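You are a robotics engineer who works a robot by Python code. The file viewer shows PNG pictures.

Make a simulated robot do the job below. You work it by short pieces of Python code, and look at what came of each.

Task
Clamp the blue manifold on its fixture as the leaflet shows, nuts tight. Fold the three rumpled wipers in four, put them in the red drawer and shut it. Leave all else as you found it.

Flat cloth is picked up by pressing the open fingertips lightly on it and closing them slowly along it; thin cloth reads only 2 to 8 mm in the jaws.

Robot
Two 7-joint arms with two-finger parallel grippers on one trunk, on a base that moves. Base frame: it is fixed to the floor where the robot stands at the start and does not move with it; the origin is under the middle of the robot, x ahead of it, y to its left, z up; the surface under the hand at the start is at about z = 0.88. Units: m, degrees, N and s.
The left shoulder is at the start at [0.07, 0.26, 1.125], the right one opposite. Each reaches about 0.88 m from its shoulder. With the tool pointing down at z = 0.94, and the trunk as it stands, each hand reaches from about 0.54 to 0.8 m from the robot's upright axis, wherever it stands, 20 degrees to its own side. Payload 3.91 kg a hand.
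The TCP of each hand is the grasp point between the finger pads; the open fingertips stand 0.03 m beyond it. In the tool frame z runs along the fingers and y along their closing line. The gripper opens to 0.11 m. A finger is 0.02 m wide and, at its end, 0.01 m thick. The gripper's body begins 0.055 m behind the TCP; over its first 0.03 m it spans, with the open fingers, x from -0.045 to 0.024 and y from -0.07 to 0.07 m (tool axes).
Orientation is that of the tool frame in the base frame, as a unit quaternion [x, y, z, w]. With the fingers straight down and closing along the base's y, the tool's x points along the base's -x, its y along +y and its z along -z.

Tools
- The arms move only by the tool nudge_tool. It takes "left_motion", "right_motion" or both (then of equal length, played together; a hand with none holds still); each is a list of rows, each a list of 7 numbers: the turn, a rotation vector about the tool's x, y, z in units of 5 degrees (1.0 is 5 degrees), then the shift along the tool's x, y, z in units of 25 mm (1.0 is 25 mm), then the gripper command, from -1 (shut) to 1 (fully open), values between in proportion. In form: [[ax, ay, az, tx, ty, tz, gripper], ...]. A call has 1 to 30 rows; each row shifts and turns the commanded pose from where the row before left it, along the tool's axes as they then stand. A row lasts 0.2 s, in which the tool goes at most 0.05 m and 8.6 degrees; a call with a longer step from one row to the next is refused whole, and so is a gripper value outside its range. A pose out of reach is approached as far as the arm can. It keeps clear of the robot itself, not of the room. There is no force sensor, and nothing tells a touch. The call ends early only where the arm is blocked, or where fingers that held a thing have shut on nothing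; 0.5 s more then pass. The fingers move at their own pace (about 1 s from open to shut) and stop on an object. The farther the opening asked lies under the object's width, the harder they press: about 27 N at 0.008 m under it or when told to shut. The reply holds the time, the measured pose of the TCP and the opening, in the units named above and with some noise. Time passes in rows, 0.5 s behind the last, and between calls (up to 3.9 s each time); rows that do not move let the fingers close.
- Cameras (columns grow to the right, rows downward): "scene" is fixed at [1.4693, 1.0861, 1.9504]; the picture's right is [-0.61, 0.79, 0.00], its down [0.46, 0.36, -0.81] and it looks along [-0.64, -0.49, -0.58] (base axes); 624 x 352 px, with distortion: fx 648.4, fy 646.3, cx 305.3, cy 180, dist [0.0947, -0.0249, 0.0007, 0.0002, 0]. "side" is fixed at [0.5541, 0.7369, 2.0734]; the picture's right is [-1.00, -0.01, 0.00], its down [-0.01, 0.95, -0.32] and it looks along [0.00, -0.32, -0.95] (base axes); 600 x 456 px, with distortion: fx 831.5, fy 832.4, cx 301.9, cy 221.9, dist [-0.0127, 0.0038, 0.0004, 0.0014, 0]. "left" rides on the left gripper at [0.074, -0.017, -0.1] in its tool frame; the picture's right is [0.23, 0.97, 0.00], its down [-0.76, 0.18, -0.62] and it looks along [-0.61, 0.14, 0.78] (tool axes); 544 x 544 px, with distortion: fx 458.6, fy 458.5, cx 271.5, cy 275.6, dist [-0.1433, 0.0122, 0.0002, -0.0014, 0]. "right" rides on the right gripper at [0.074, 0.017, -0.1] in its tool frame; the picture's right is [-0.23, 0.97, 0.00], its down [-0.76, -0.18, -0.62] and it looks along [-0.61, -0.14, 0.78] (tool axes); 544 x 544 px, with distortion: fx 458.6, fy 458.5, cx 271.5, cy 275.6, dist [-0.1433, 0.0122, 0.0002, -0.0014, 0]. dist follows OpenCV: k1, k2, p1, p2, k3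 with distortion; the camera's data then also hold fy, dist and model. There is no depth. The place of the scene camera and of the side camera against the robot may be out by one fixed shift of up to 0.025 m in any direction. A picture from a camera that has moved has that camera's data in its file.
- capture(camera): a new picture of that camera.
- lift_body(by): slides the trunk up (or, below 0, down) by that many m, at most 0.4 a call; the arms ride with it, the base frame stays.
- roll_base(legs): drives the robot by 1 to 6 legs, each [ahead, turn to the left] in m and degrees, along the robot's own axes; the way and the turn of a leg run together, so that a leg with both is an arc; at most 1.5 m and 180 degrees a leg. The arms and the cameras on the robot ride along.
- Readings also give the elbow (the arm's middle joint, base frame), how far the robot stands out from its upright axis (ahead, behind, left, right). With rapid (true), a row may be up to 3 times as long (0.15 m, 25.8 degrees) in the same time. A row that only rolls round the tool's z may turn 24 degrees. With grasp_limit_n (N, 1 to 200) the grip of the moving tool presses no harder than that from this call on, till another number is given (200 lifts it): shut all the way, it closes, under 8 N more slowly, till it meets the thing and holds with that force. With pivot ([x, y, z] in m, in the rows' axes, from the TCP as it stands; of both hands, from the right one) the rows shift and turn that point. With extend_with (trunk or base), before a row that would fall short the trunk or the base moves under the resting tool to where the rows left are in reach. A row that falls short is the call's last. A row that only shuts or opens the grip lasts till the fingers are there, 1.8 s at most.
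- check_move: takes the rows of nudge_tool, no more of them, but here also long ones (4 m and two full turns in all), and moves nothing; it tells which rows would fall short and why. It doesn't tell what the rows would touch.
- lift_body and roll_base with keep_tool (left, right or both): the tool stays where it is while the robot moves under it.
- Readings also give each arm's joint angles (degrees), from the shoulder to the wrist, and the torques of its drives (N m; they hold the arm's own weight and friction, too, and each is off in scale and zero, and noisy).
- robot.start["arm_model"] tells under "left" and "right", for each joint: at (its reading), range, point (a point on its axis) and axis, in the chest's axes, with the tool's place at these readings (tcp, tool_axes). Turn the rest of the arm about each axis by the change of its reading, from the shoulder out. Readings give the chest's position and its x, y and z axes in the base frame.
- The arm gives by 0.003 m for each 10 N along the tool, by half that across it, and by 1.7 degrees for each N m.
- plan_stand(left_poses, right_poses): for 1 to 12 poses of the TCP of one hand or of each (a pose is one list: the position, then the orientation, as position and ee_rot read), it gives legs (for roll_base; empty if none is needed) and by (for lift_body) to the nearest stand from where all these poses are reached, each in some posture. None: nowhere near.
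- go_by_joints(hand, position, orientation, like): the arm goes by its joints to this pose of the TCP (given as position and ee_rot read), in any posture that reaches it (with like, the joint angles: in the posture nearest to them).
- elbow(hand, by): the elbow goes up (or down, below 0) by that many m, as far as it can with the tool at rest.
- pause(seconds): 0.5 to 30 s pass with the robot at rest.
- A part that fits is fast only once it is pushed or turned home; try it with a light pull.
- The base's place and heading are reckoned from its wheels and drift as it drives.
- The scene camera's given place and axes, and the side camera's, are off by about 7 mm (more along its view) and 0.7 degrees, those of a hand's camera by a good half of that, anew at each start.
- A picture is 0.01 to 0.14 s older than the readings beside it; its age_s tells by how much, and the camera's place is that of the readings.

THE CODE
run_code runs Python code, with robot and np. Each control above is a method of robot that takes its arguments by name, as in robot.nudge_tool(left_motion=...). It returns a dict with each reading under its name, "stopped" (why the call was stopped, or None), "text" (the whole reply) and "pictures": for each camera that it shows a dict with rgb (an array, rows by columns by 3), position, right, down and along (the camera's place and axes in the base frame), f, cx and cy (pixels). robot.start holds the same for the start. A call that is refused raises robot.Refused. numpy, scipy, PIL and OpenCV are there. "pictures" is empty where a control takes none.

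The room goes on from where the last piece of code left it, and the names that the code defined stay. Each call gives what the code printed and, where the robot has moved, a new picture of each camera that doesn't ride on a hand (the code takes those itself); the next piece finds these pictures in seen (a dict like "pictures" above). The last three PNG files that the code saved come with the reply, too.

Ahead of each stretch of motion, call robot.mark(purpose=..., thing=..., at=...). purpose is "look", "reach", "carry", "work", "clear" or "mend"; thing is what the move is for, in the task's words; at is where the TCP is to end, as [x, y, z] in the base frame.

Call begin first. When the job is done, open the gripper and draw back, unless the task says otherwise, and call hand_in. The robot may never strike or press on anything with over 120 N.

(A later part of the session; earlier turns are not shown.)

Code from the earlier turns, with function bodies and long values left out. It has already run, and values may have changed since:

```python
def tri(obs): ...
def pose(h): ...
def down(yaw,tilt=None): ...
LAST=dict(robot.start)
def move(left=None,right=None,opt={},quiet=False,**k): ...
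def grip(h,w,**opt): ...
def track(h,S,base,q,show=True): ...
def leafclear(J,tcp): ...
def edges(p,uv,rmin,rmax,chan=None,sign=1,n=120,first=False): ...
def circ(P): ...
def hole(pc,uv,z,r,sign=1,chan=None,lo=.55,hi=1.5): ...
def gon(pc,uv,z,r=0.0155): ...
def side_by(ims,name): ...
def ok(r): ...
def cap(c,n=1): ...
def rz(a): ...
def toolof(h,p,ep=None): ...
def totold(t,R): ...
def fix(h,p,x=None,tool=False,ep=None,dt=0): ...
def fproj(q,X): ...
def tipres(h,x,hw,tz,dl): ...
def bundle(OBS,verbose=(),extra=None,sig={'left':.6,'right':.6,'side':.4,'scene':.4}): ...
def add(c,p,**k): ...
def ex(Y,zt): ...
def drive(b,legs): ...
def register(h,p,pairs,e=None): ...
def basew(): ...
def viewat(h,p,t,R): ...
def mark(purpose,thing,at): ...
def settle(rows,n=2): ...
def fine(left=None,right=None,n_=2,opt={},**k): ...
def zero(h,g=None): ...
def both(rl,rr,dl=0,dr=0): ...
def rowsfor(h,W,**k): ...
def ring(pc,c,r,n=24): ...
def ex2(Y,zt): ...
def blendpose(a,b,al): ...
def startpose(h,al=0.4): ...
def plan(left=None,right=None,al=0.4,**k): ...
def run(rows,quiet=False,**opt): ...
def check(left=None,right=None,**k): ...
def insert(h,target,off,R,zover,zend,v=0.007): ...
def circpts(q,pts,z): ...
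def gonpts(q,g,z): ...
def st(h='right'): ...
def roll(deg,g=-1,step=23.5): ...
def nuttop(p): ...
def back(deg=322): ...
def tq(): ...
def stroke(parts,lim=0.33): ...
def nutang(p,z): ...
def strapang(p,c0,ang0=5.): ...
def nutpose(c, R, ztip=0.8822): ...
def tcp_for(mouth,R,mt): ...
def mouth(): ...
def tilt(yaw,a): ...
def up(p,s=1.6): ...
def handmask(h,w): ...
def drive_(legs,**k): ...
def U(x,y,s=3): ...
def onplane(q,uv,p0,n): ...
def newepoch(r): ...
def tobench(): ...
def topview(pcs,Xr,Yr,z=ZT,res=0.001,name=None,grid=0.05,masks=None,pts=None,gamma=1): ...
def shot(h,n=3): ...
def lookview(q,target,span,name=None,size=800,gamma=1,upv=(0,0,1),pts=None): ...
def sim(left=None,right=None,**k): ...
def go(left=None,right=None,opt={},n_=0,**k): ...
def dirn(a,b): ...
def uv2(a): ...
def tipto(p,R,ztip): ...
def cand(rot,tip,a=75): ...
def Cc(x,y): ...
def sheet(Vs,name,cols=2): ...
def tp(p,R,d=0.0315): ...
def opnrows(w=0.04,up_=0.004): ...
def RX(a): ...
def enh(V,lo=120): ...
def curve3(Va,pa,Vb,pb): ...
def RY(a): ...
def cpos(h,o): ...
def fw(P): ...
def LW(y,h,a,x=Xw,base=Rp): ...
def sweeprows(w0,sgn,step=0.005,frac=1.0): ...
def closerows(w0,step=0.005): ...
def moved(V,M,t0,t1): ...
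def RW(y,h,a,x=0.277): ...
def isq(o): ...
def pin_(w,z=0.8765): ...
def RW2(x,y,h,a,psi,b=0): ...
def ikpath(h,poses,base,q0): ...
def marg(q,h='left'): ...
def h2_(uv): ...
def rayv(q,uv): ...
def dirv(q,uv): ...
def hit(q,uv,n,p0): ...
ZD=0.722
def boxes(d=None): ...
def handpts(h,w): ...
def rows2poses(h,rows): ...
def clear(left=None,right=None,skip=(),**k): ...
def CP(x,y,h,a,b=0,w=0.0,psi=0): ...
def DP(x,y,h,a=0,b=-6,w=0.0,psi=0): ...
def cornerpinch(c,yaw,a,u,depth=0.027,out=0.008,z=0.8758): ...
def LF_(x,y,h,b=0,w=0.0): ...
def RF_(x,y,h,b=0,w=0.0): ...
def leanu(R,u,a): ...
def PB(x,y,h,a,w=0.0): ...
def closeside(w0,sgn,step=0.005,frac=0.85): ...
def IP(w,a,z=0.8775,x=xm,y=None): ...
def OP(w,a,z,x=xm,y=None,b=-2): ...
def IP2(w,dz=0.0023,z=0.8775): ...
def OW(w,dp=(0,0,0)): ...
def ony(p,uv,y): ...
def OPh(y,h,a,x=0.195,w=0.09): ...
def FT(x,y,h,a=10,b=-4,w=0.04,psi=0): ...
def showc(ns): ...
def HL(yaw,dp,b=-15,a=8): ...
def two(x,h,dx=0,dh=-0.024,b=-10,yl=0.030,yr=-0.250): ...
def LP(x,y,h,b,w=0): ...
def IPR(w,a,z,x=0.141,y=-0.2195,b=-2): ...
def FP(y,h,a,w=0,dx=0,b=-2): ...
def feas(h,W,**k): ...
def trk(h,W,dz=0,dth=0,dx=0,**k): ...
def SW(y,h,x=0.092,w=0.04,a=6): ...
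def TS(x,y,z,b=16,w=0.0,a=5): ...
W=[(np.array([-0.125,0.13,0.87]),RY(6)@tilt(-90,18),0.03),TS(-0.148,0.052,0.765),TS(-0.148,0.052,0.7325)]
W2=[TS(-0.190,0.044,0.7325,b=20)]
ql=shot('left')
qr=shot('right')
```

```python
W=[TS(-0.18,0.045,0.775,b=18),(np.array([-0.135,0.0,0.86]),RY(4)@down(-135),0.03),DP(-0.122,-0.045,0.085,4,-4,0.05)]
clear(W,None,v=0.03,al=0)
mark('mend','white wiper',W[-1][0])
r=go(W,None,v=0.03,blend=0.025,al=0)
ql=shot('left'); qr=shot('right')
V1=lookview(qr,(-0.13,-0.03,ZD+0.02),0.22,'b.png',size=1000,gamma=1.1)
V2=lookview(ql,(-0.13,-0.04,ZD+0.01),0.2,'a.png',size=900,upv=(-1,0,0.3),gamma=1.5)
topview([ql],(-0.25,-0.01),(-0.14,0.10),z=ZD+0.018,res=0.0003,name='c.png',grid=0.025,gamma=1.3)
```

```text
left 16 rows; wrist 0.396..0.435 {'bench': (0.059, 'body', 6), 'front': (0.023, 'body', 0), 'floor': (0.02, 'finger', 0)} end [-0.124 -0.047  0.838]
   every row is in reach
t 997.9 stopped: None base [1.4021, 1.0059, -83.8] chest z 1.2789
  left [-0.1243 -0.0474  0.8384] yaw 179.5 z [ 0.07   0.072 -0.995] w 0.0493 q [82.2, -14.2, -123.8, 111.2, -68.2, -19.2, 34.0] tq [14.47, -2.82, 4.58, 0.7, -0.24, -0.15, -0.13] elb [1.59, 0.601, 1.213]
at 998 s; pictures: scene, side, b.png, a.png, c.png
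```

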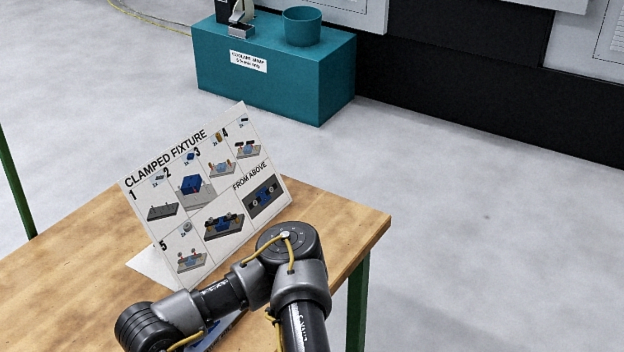

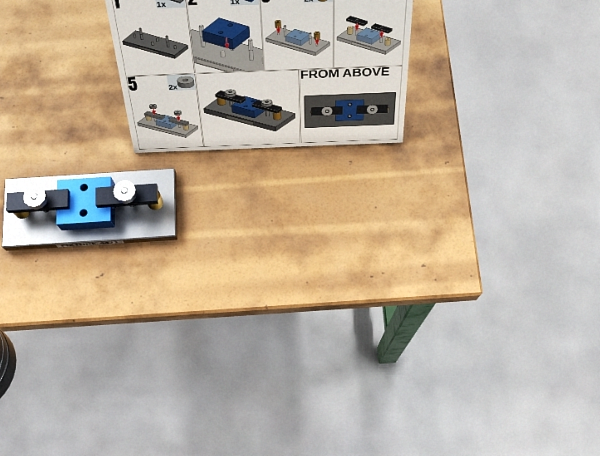

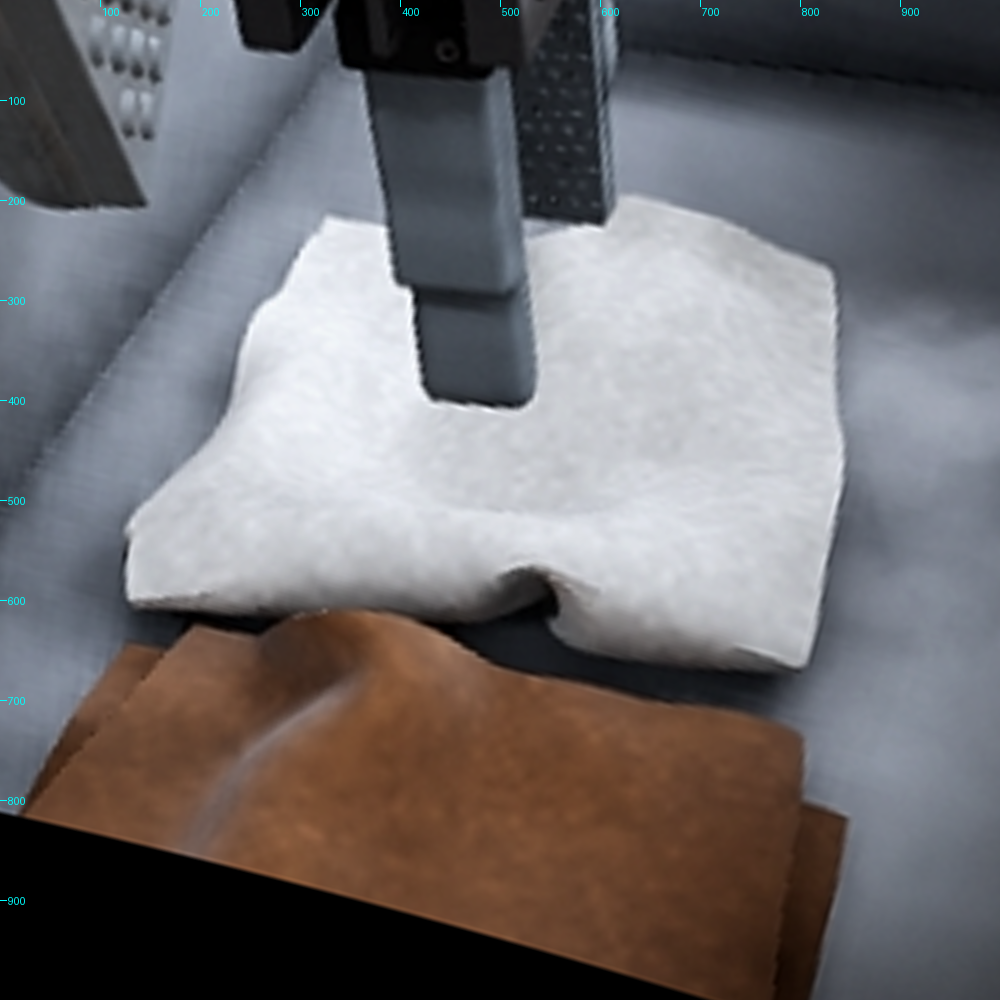

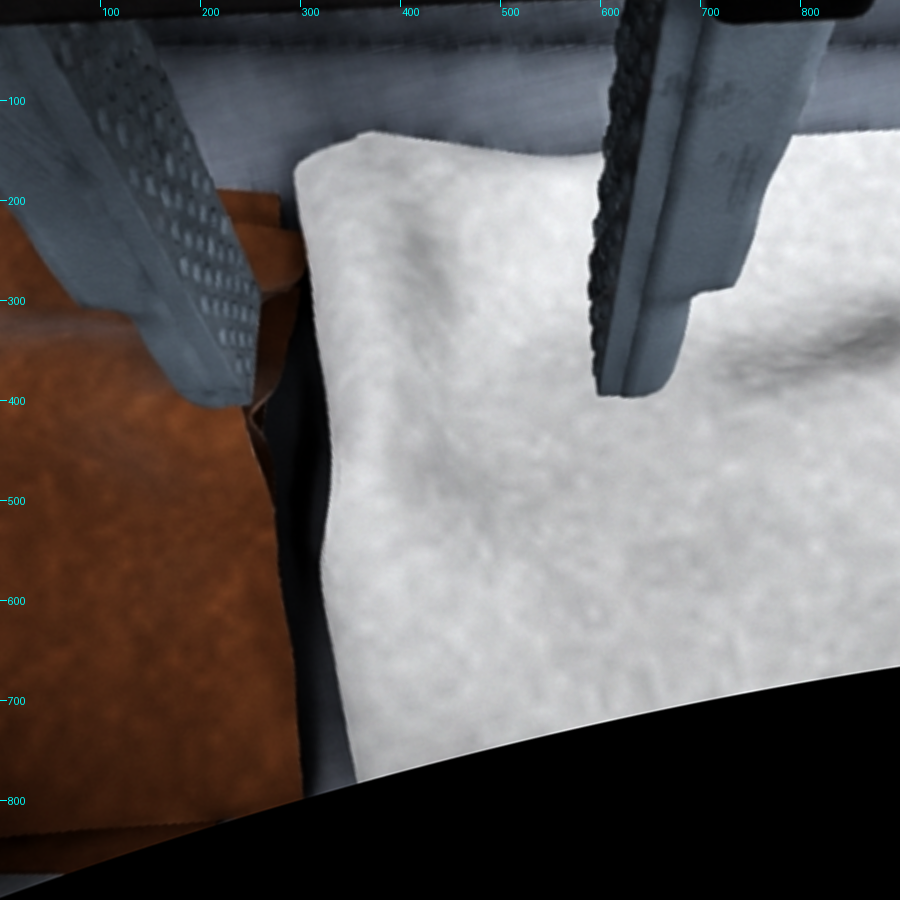

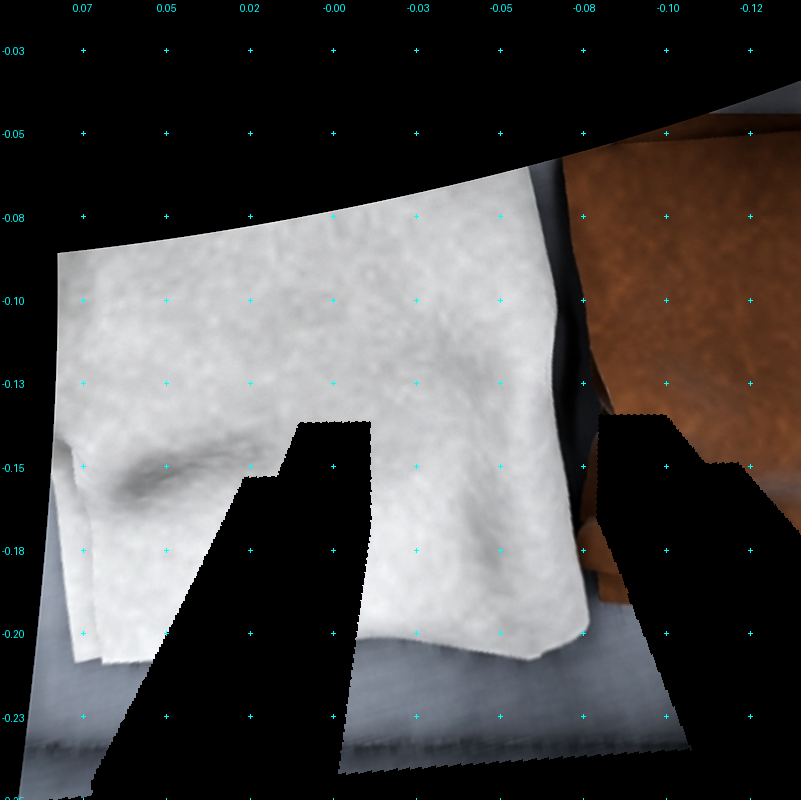

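```python
import inspect
st('left'); st('right')
ql=shot('left'); qr=shot('right')
from PIL import Image
Image.fromarray(np.hstack([ql['rgb'],qr['rgb']]).astype(np.uint8)).save('both.png')
```

```text
  meas z 0.8384 cmd z 0.8383  xy err [-0.0002 -0.0002]  yaw lag 0.1
  meas z 0.9999 cmd z 1.0000  xy err [-0.     -0.0001]  yaw lag 0.2
at 998 s; pictures: both.png
```

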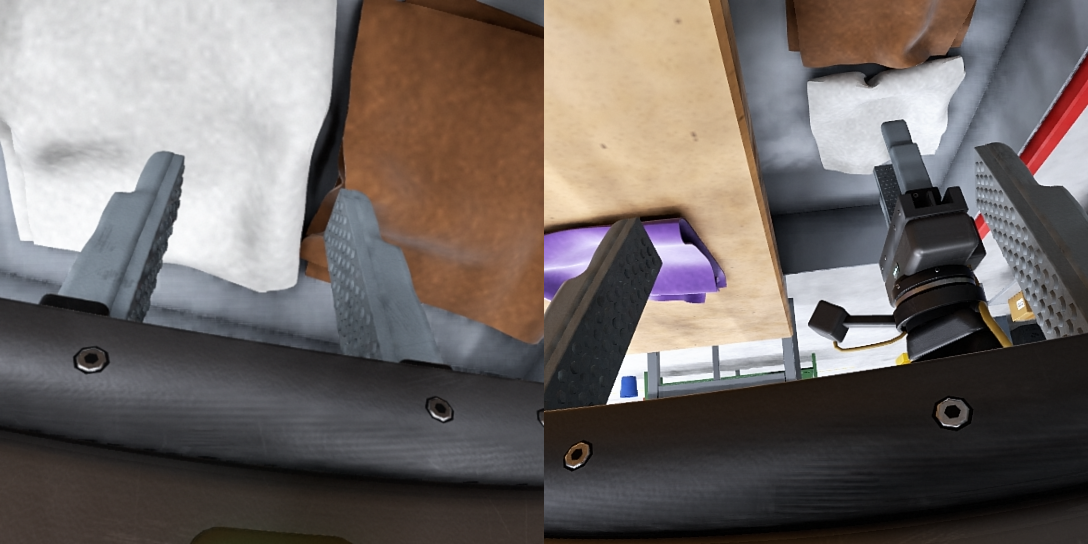

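```python
V1=lookview(qr,(-0.125,0.0,0.735),0.28,'v1.png',size=900,gamma=1.6)
im=topview([ql],(-0.26,0.0),(-0.2,0.16),z=0.74,res=0.0004,name='v2.png',gamma=2.2)
print(len(robot_code) if 'robot_code' in globals() else None)
```

```text
None
at 998 s; pictures: v1.png, v2.png
```

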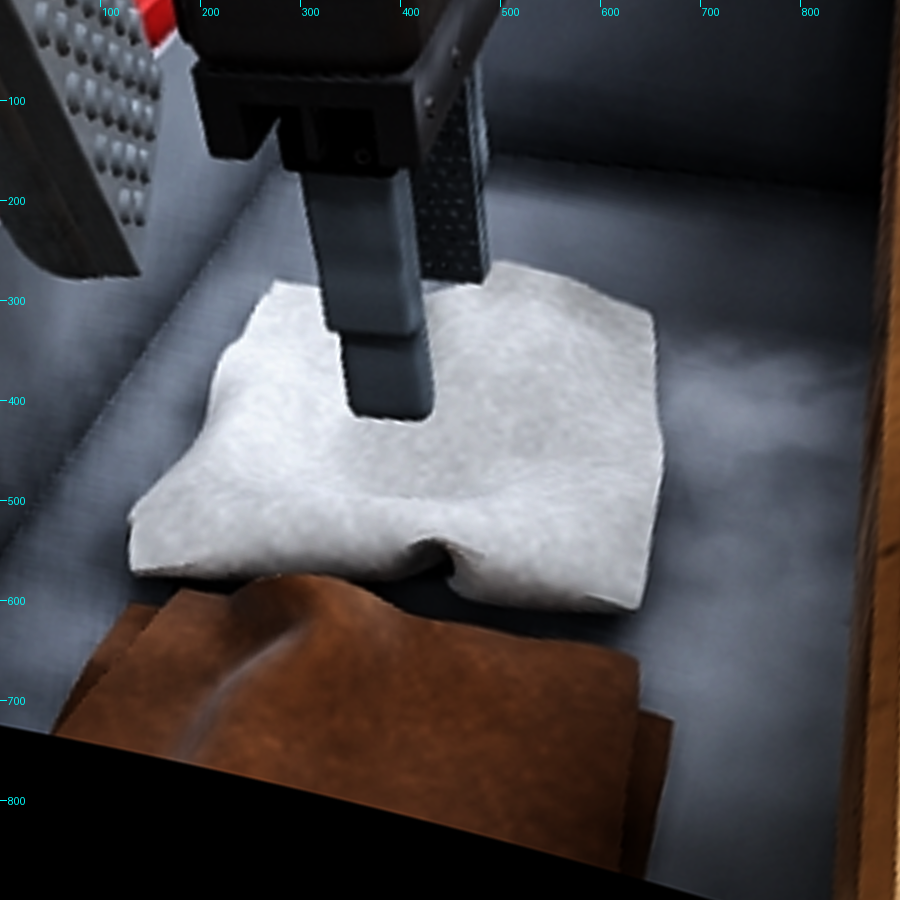

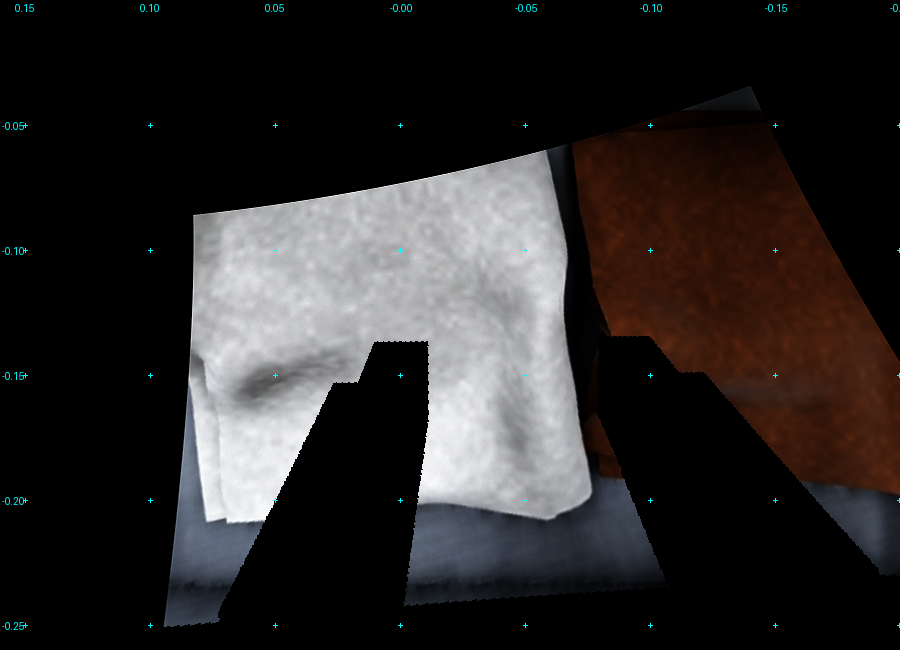

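```python
W=[FT(-0.124,-0.076,0.045,5,-4,0.044),FT(-0.124,-0.0755,0.017,6,-4,0.042),FT(-0.124,-0.067,0.008,6,-4,0.034)]
clear(W,None,v=0.014,blend=0.006)
mark('mend','white wiper',W[-1][0])
r=go(W,None,v=0.014,blend=0.006,n_=1); st('left')
ql=shot('left'); qr=shot('right')
A=lookview(qr,(-0.125,-0.02,0.735),0.24,'a.png',size=800,gamma=1.5)
B=lookview(ql,(-0.125,-0.04,0.735),0.2,'b.png',size=800,gamma=1.5)
```

```text
left 8 rows; wrist 0.434..0.482 {'bench': (0.029, 'cam', 6), 'floor': (0.007, 'finger', 7)} end [-0.126 -0.049  0.763]
   every row is in reach
t 1000.0 stopped: None base [1.4021, 1.0059, -83.8] chest z 1.2799
  left [-0.1268 -0.0497  0.7641] yaw 179.4 z [ 0.07   0.104 -0.992] w 0.0342 q [70.0, -13.5, -126.3, 97.5, -68.7, -24.6, 23.3] tq [13.91, -4.39, 4.11, 1.11, -0.34, -0.17, -0.19] elb [1.592, 0.622, 1.139]
  meas z 0.7641 cmd z 0.7635  xy err [-0.0006 -0.0002]  yaw lag -0.1
at 1000 s; pictures: scene, side, a.png, b.png
```

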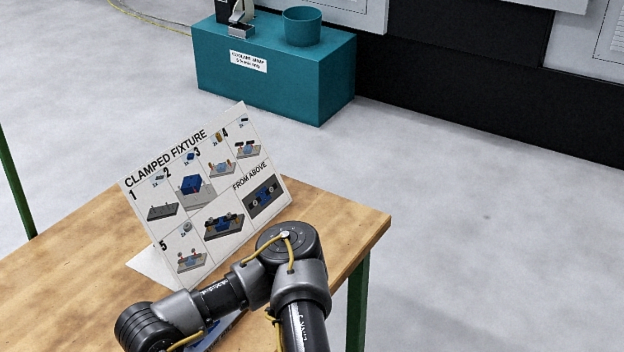

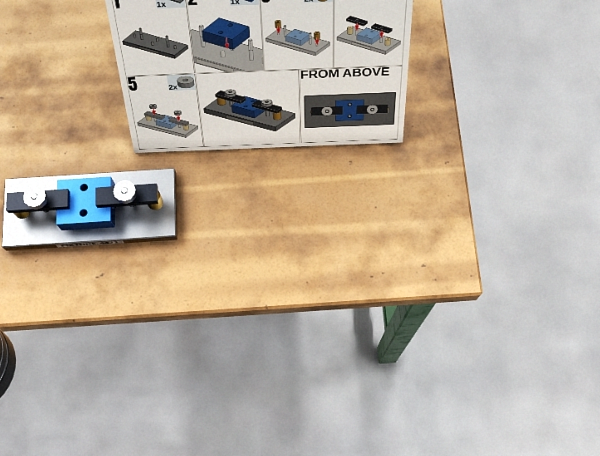

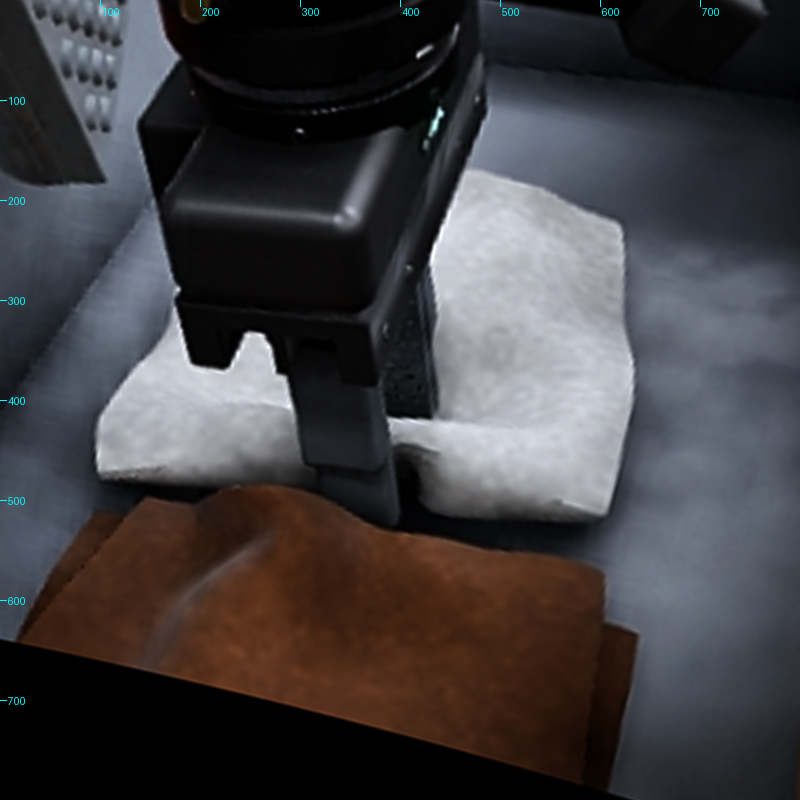

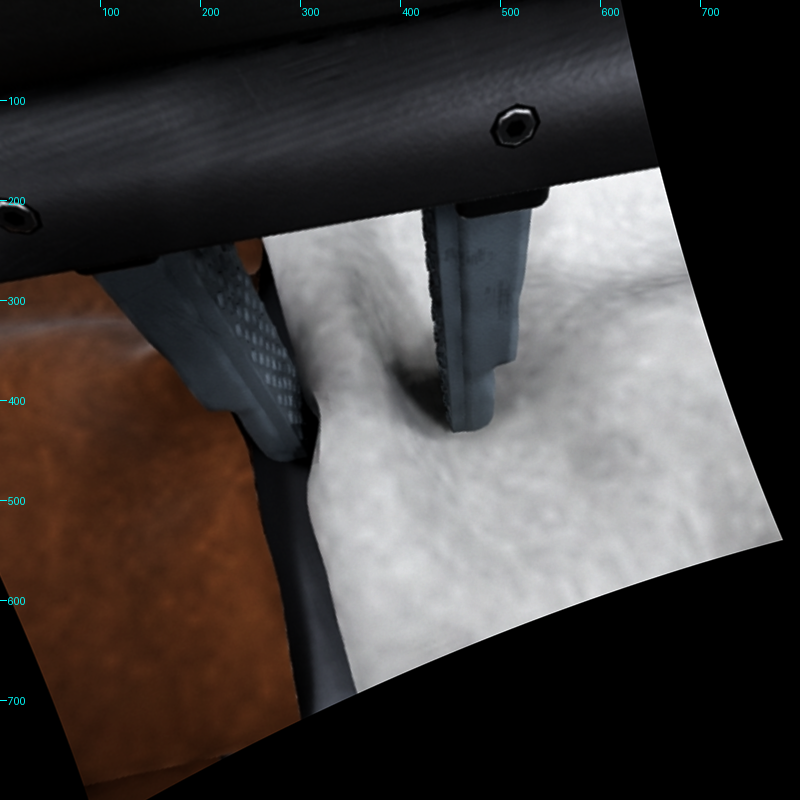

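```python
W=[FT(-0.124,-0.060,0.0085,6,-4,0.025),FT(-0.124,-0.052,0.009,6,-4,0.013)]
e=FT(-0.124,-0.047,0.0095,6,-4,0.005);W.append((e[0],e[1],0.0))
rows,_=plan(W,None,v=0.0025,al=0,blend=0.002,ease=False)
print(len(rows['left']))
r=run({'left':rows['left']+[[0,0,0,0,0,0,-1]]}); st('left')
ql=shot('left'); qr=shot('right')
A=lookview(qr,(-0.125,-0.02,0.735),0.24,'a.png',size=800,gamma=1.5)
B=lookview(ql,(-0.125,-0.04,0.735),0.2,'b.png',size=800,gamma=1.5)
```

```text
3
t 1001.2 stopped: None base [1.4021, 1.0059, -83.8] chest z 1.28
  left [-0.1262 -0.0439  0.7642] yaw 179.5 z [ 0.07   0.104 -0.992] w 0.0087 q [70.1, -12.8, -126.4, 98.3, -68.6, -25.0, 23.4] tq [14.33, -4.63, 4.2, 1.52, -0.39, -0.2, -0.1] elb [1.597, 0.621, 1.139]
  meas z 0.7642 cmd z 0.7634  xy err [-0.0001 -0.0001]  yaw lag -0.0
at 1001 s; pictures: scene, side, a.png, b.png
```

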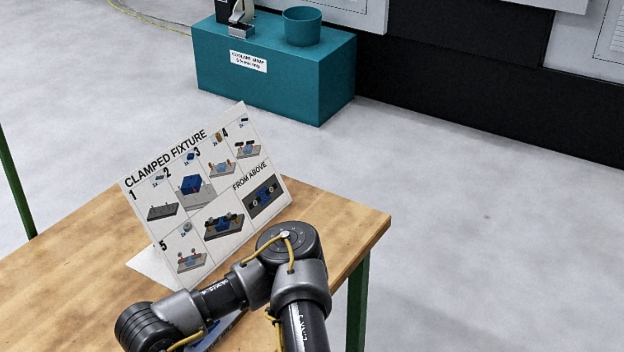

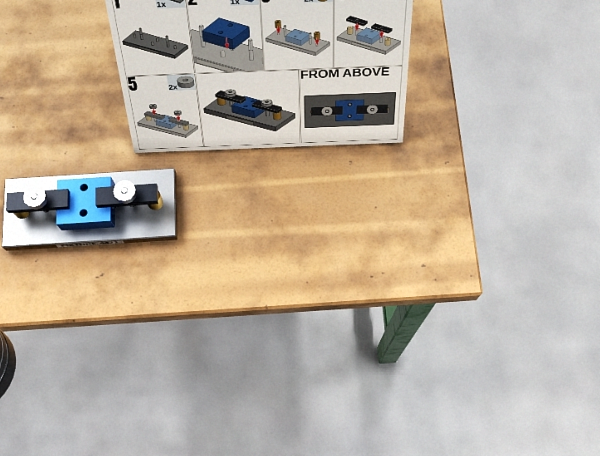

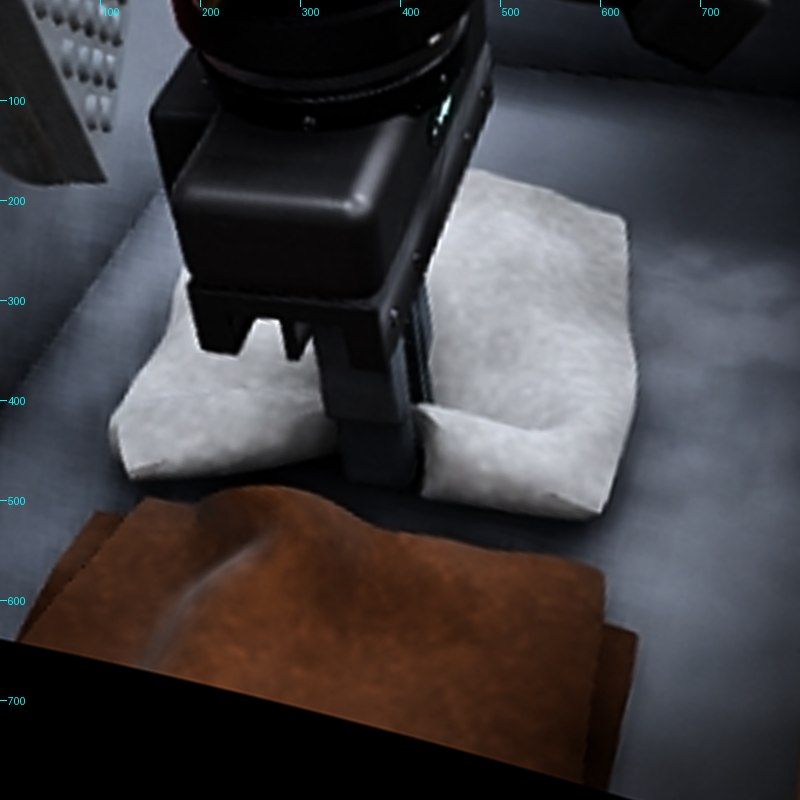

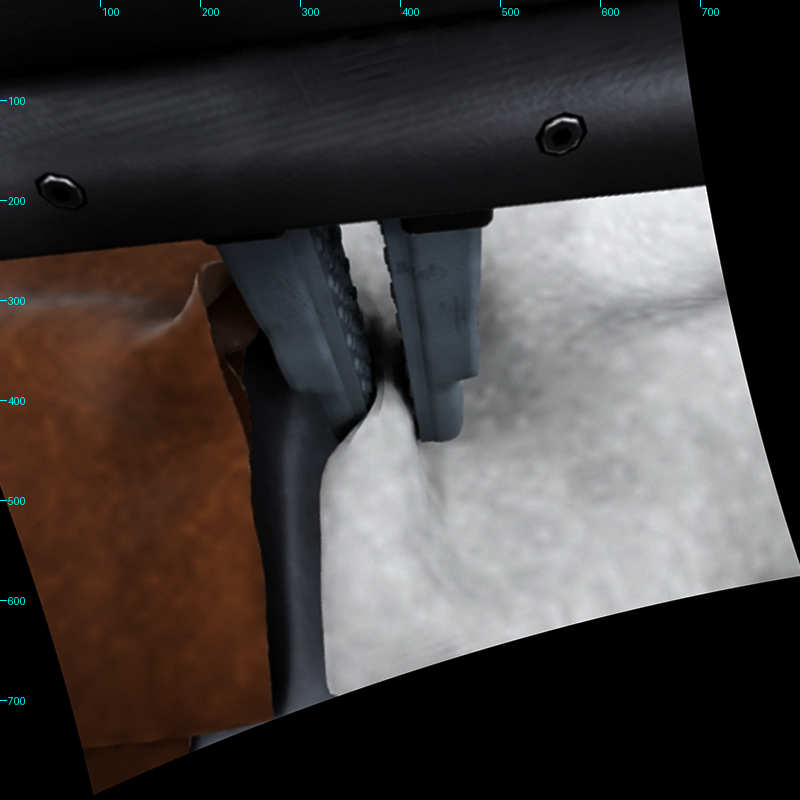

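```python
W=[DP(-0.124,-0.035,0.045,2,-4),DP(-0.124,0.02,0.115,-14,0),DP(-0.124,0.06,0.178,-32,5)]
clear(W,None,v=0.02,al=0,blend=0.03)
```

```text
left 12 rows; wrist 0.320..0.469 {'bench': (0.03, 'cam', 0), 'floor': (0.018, 'finger', 0)} end [-0.122  0.077  0.927]
   every row is in reach
at 1001 s; pictures: scene, side
```

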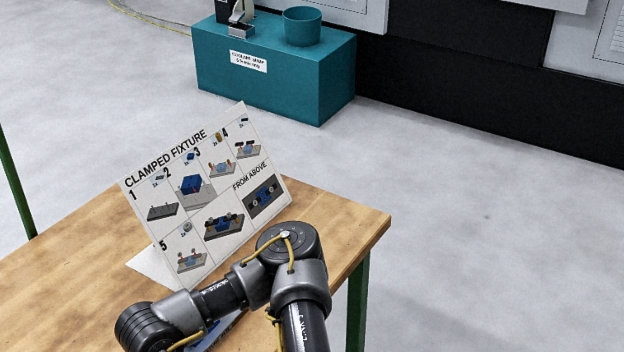

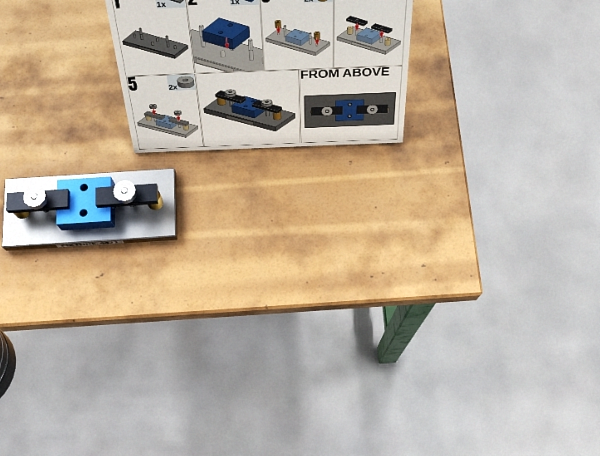

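```python
W=[DP(-0.124,-0.035,0.045,2,-4),DP(-0.124,0.025,0.115,-14,0),DP(-0.124,0.075,0.178,-32,5)]
r=go(W,None,v=0.02,al=0,blend=0.03)
ql=shot('left'); qr=shot('right')
A=lookview(qr,(-0.125,0.06,0.82),0.30,'a.png',size=900,gamma=1.3)
Image.fromarray(ql['rgb']).resize((816,816)).save('b.png')
```

```text
t 1004.2 stopped: None base [1.4021, 1.0059, -83.8] chest z 1.2798
  left [-0.1216  0.0922  0.9266] yaw 179.4 z [-0.071 -0.533 -0.843] w 0.0035 q [79.1, 46.2, -111.6, 136.4, -40.9, -16.6, -14.7] tq [13.13, 0.02, 4.99, 2.63, 0.99, 0.08, -0.11] elb [1.949, 0.721, 1.215]
at 1005 s; pictures: scene, side, a.png, b.png
```

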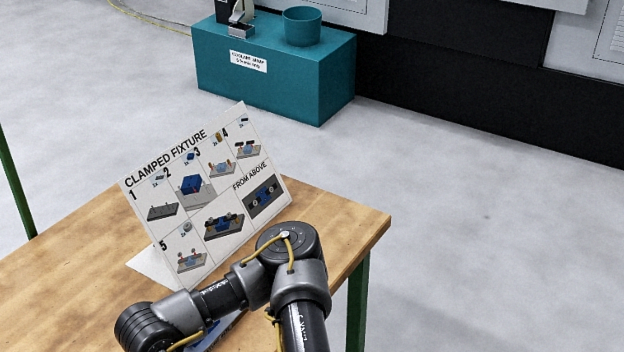

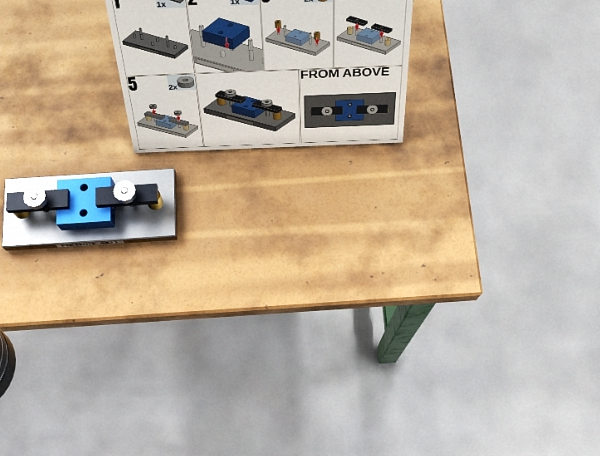

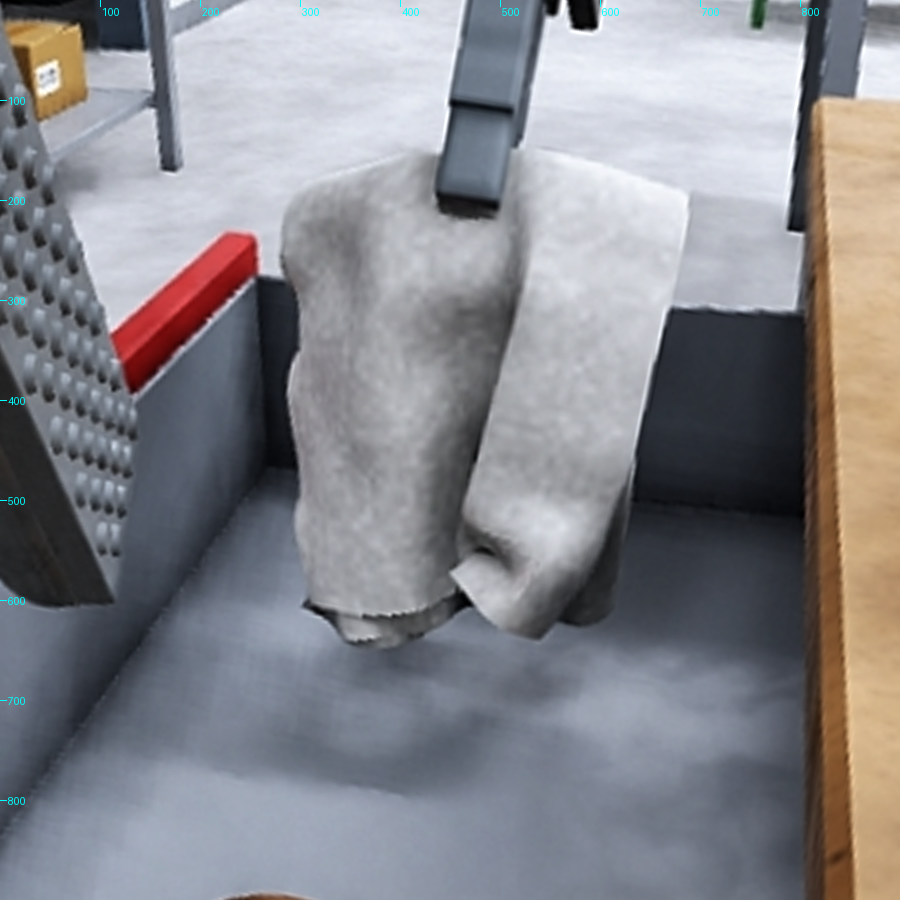

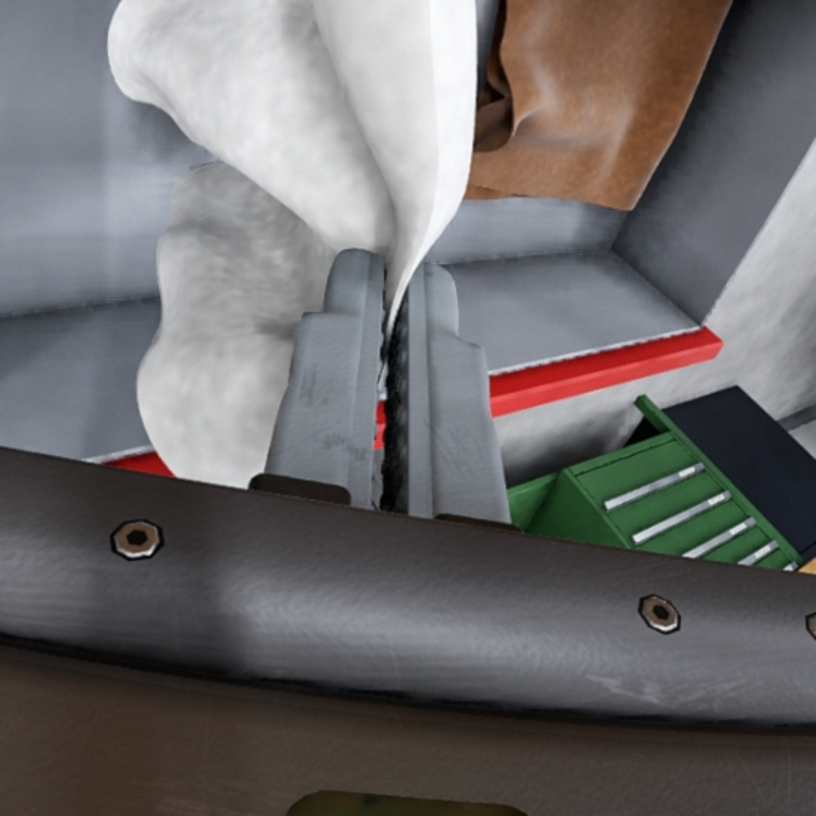

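```python
ql=shot('left',5); qr=shot('right',5)
print(LAST['left_grip_width'])
A=lookview(qr,(-0.12,0.075,0.825),0.20,'a.png',size=1000,gamma=1.2)
B=lookview(ql,(-0.125,0.085,0.83),0.24,'b.png',size=1000,gamma=2.2)
print(ql['position'],qr['position'])
```

```text
0.0035
[-0.0417  0.1555  0.9991] [-0.0283 -0.3805  1.0407]
at 1005 s; pictures: a.png, b.png
```

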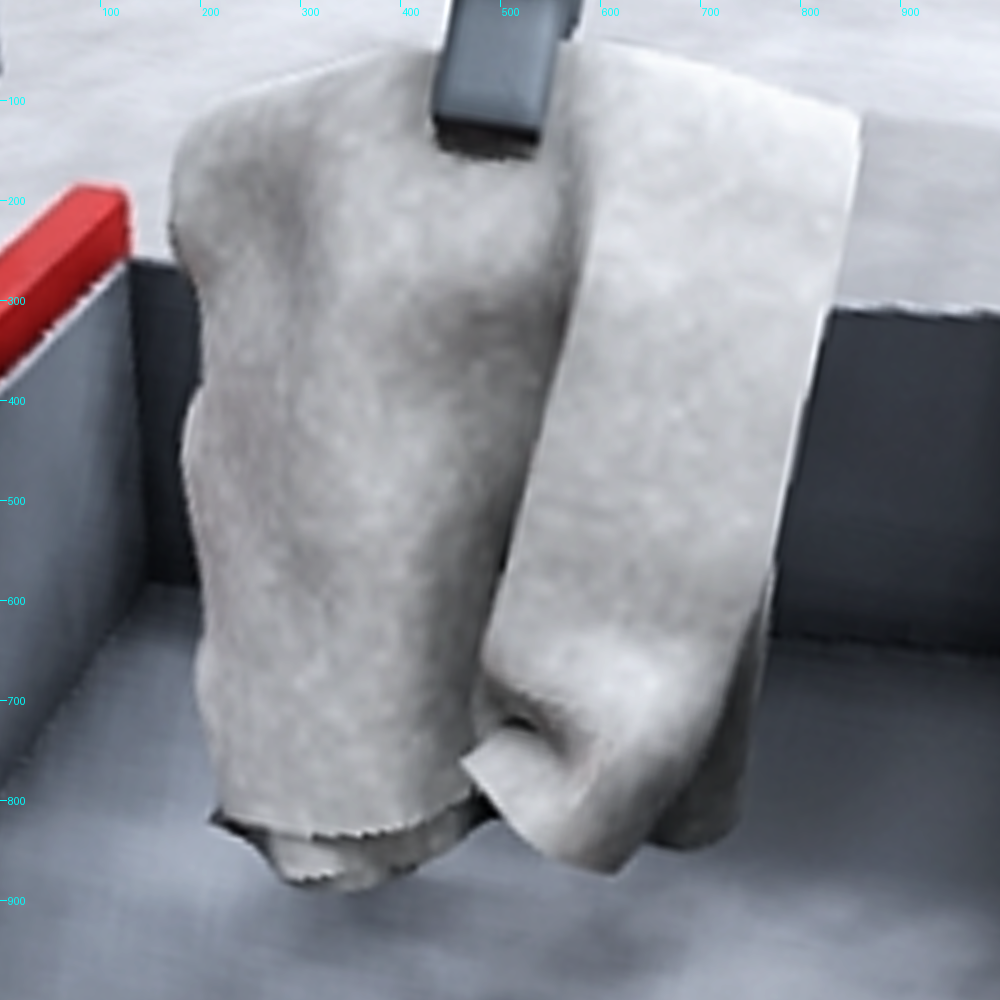

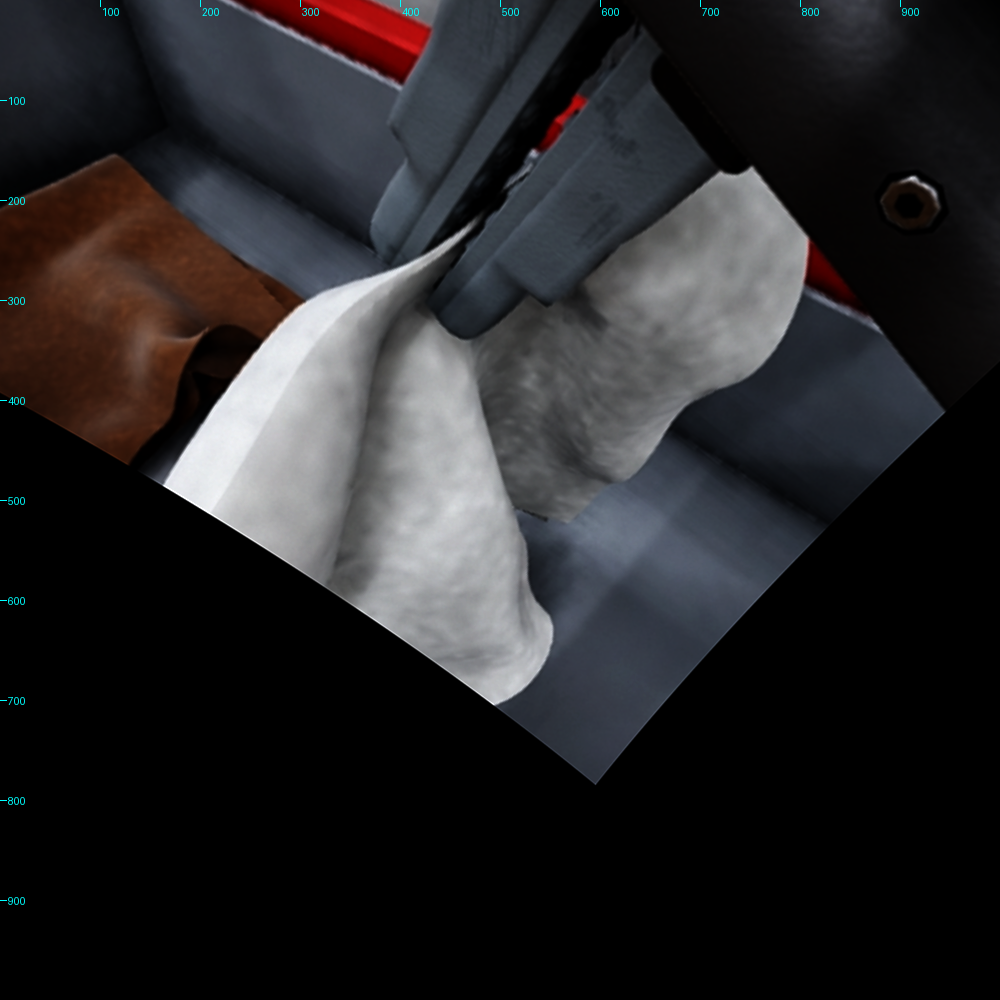

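```python
for a,b in (((210,820),(570,520)),((215,815),(545,517)),((290,880),(570,520)),((290,880),(545,517)),((330,890),(520,510))):
    print(a,b,tri([(A,a),(B,b)]) if True else None)
```

```text
(210, 820) (570, 520) (array([-0.1812,  0.0727,  0.7423]), [0.0029, 0.0029])
(215, 815) (545, 517) (array([-0.1761,  0.0663,  0.747 ]), [0.0048, 0.0048])
(290, 880) (570, 520) (array([-0.1728,  0.0716,  0.7351]), [0.0079, 0.0079])
(290, 880) (545, 517) (array([-0.1688,  0.0648,  0.7385]), [0.0056, 0.0056])
(330, 890) (520, 510) (array([-0.1603,  0.058 ,  0.7429]), [0.0081, 0.0081])
at 1005 s; pictures: none, as the robot has not moved
```

```python
for a in (25,18,12,6):
    W=[DP(-0.124,0.02,0.205,-10,4),DP(-0.124,-0.10,0.208,a,0)]
    print(a,feas('left',W,v=0.025))
W=[DP(-0.124,0.02,0.205,-10,4),DP(-0.124,-0.10,0.208,12,0)]
clear(W,None,v=0.025)
print([ (j['range']) for j in robot.start['arm_model']['left']['joints']] if 'joints' in robot.start['arm_model']['left'] else robot.start['arm_model']['left'].keys())
print(pose('right'))
```

```text
25 False
18 False
12 True
6 True
left 10 rows; wrist 0.310..0.445 {} end [-0.124 -0.107  0.961]
   every row is in reach
dict_keys(['at', 'range', 'point', 'axis', 'slides', 'tcp', 'tool_axes'])
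(array([-0.03  , -0.2699,  1.    ]), array([[ 0.166 , -0.981 , -0.1001],
       [-0.8337, -0.1939,  0.5171],
       [-0.5267, -0.0024, -0.8501]]))
at 1005 s; pictures: scene, side
```

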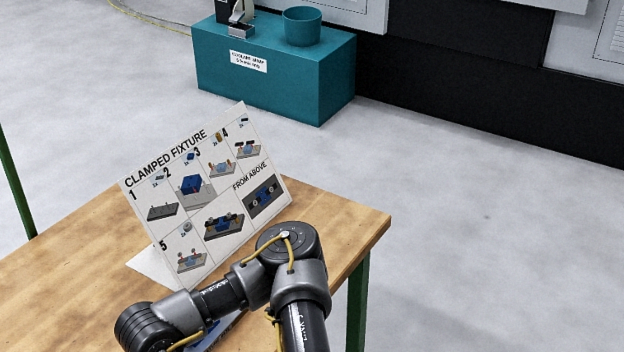

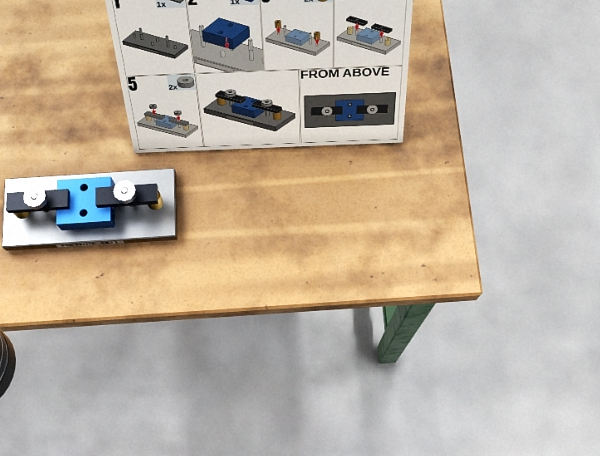

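```python
W=[DP(-0.124,0.02,0.203,-12,4),DP(-0.124,-0.088,0.203,10,0)]
mark('mend','white wiper',DP(-0.124,0.04,0.024,-14,-4)[0])
r=go(W,None,v=0.02,blend=0.03)
robot.pause(seconds=0.5)
ql=shot('left',5); qr=shot('right',5)
A=lookview(qr,(-0.124,-0.088,0.83),0.26,'a.png',size=900,gamma=1.2)
Image.fromarray((255*(ql['rgb']/255.)**1.8).astype(np.uint8)).resize((816,816)).save('b.png')
```

```text
t 1008.2 stopped: None base [1.4021, 1.0059, -83.7] chest z 1.2801
  left [-0.1244 -0.0932  0.9566] yaw 179.5 z [ 0.002  0.172 -0.985] w 0.0035 q [99.8, -21.3, -112.1, 110.9, -70.5, 6.1, 38.7] tq [14.75, 1.74, 5.01, -1.02, -0.46, -0.06, -0.12] elb [1.542, 0.611, 1.327]
at 1010 s; pictures: scene, side, a.png, b.png
```

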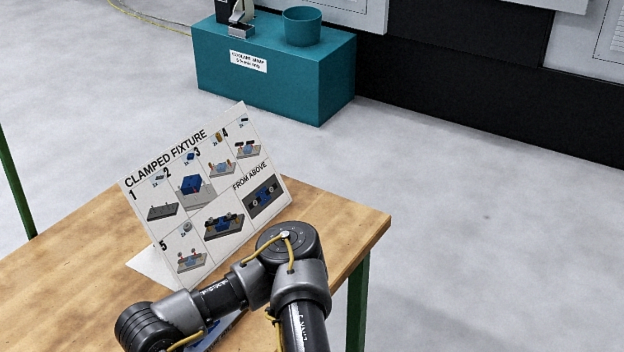

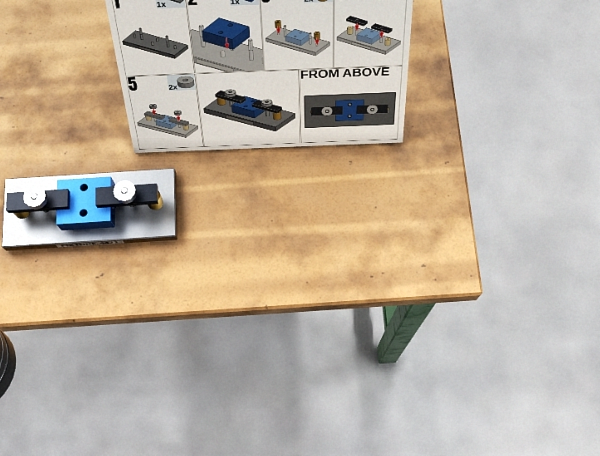

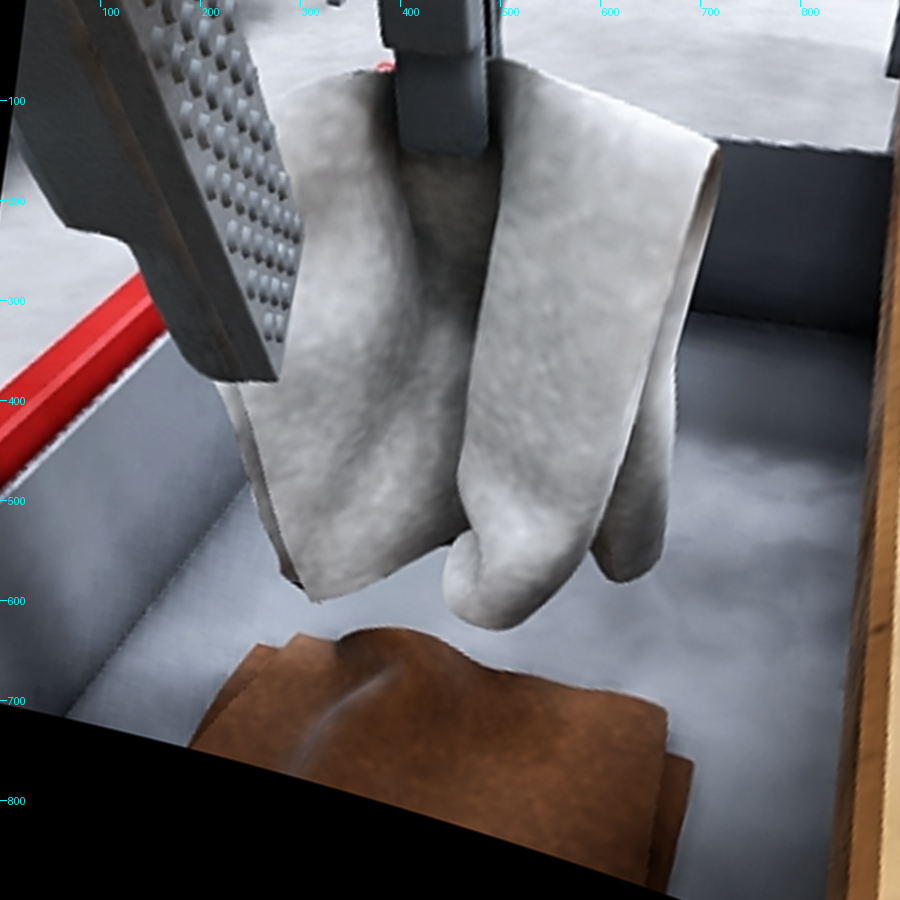

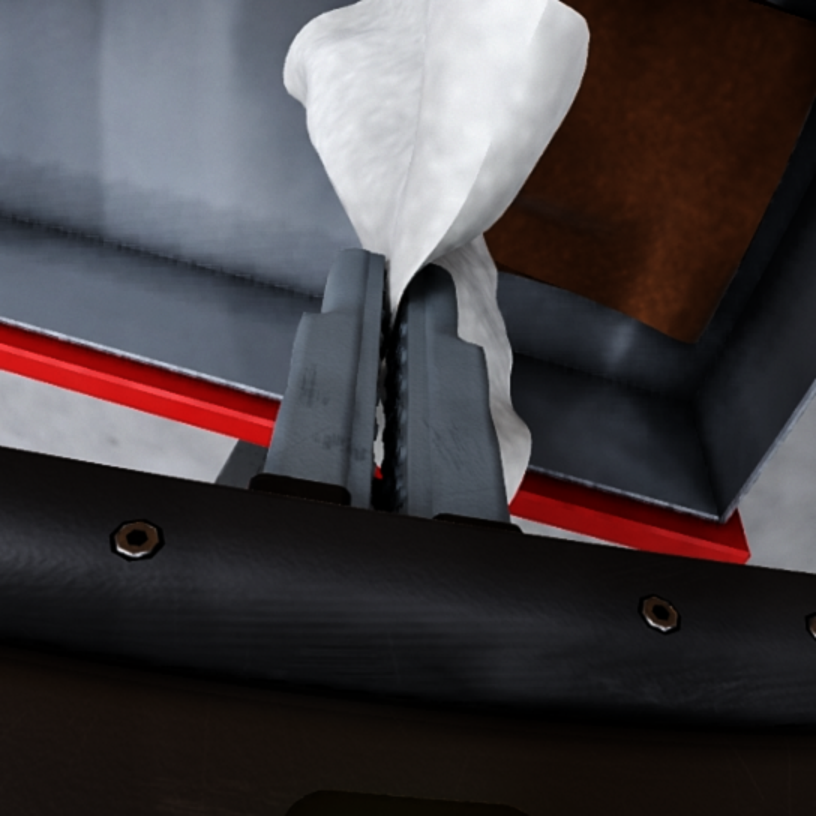

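```python
W=[DP(-0.124,-0.088,0.180,10,0),DP(-0.125,-0.048,0.148,8,-1),DP(-0.127,-0.012,0.113,4,-2)]
clear(W,None,v=0.016,blend=0.015)
r=go(W,None,v=0.016,blend=0.015)
ql=shot('left',5); qr=shot('right',5)
A=lookview(qr,(-0.124,-0.04,0.77),0.26,'a.png',size=900,gamma=1.2)
Image.fromarray((255*(ql['rgb']/255.)**1.8).astype(np.uint8)).resize((816,816)).save('b.png')
```

```text
left 10 rows; wrist 0.396..0.437 {} end [-0.128 -0.014  0.866]
   every row is in reach
t 1012.0 stopped: None base [1.4021, 1.0059, -83.8] chest z 1.2796
  left [-0.1286 -0.0143  0.8661] yaw 179.5 z [ 0.034  0.076 -0.997] w 0.0035 q [86.2, -9.7, -122.7, 119.5, -67.8, -17.4, 36.1] tq [15.76, -1.4, 4.34, 1.01, -0.21, 0.01, -0.16] elb [1.619, 0.592, 1.239]
at 1012 s; pictures: scene, side, a.png, b.png
```

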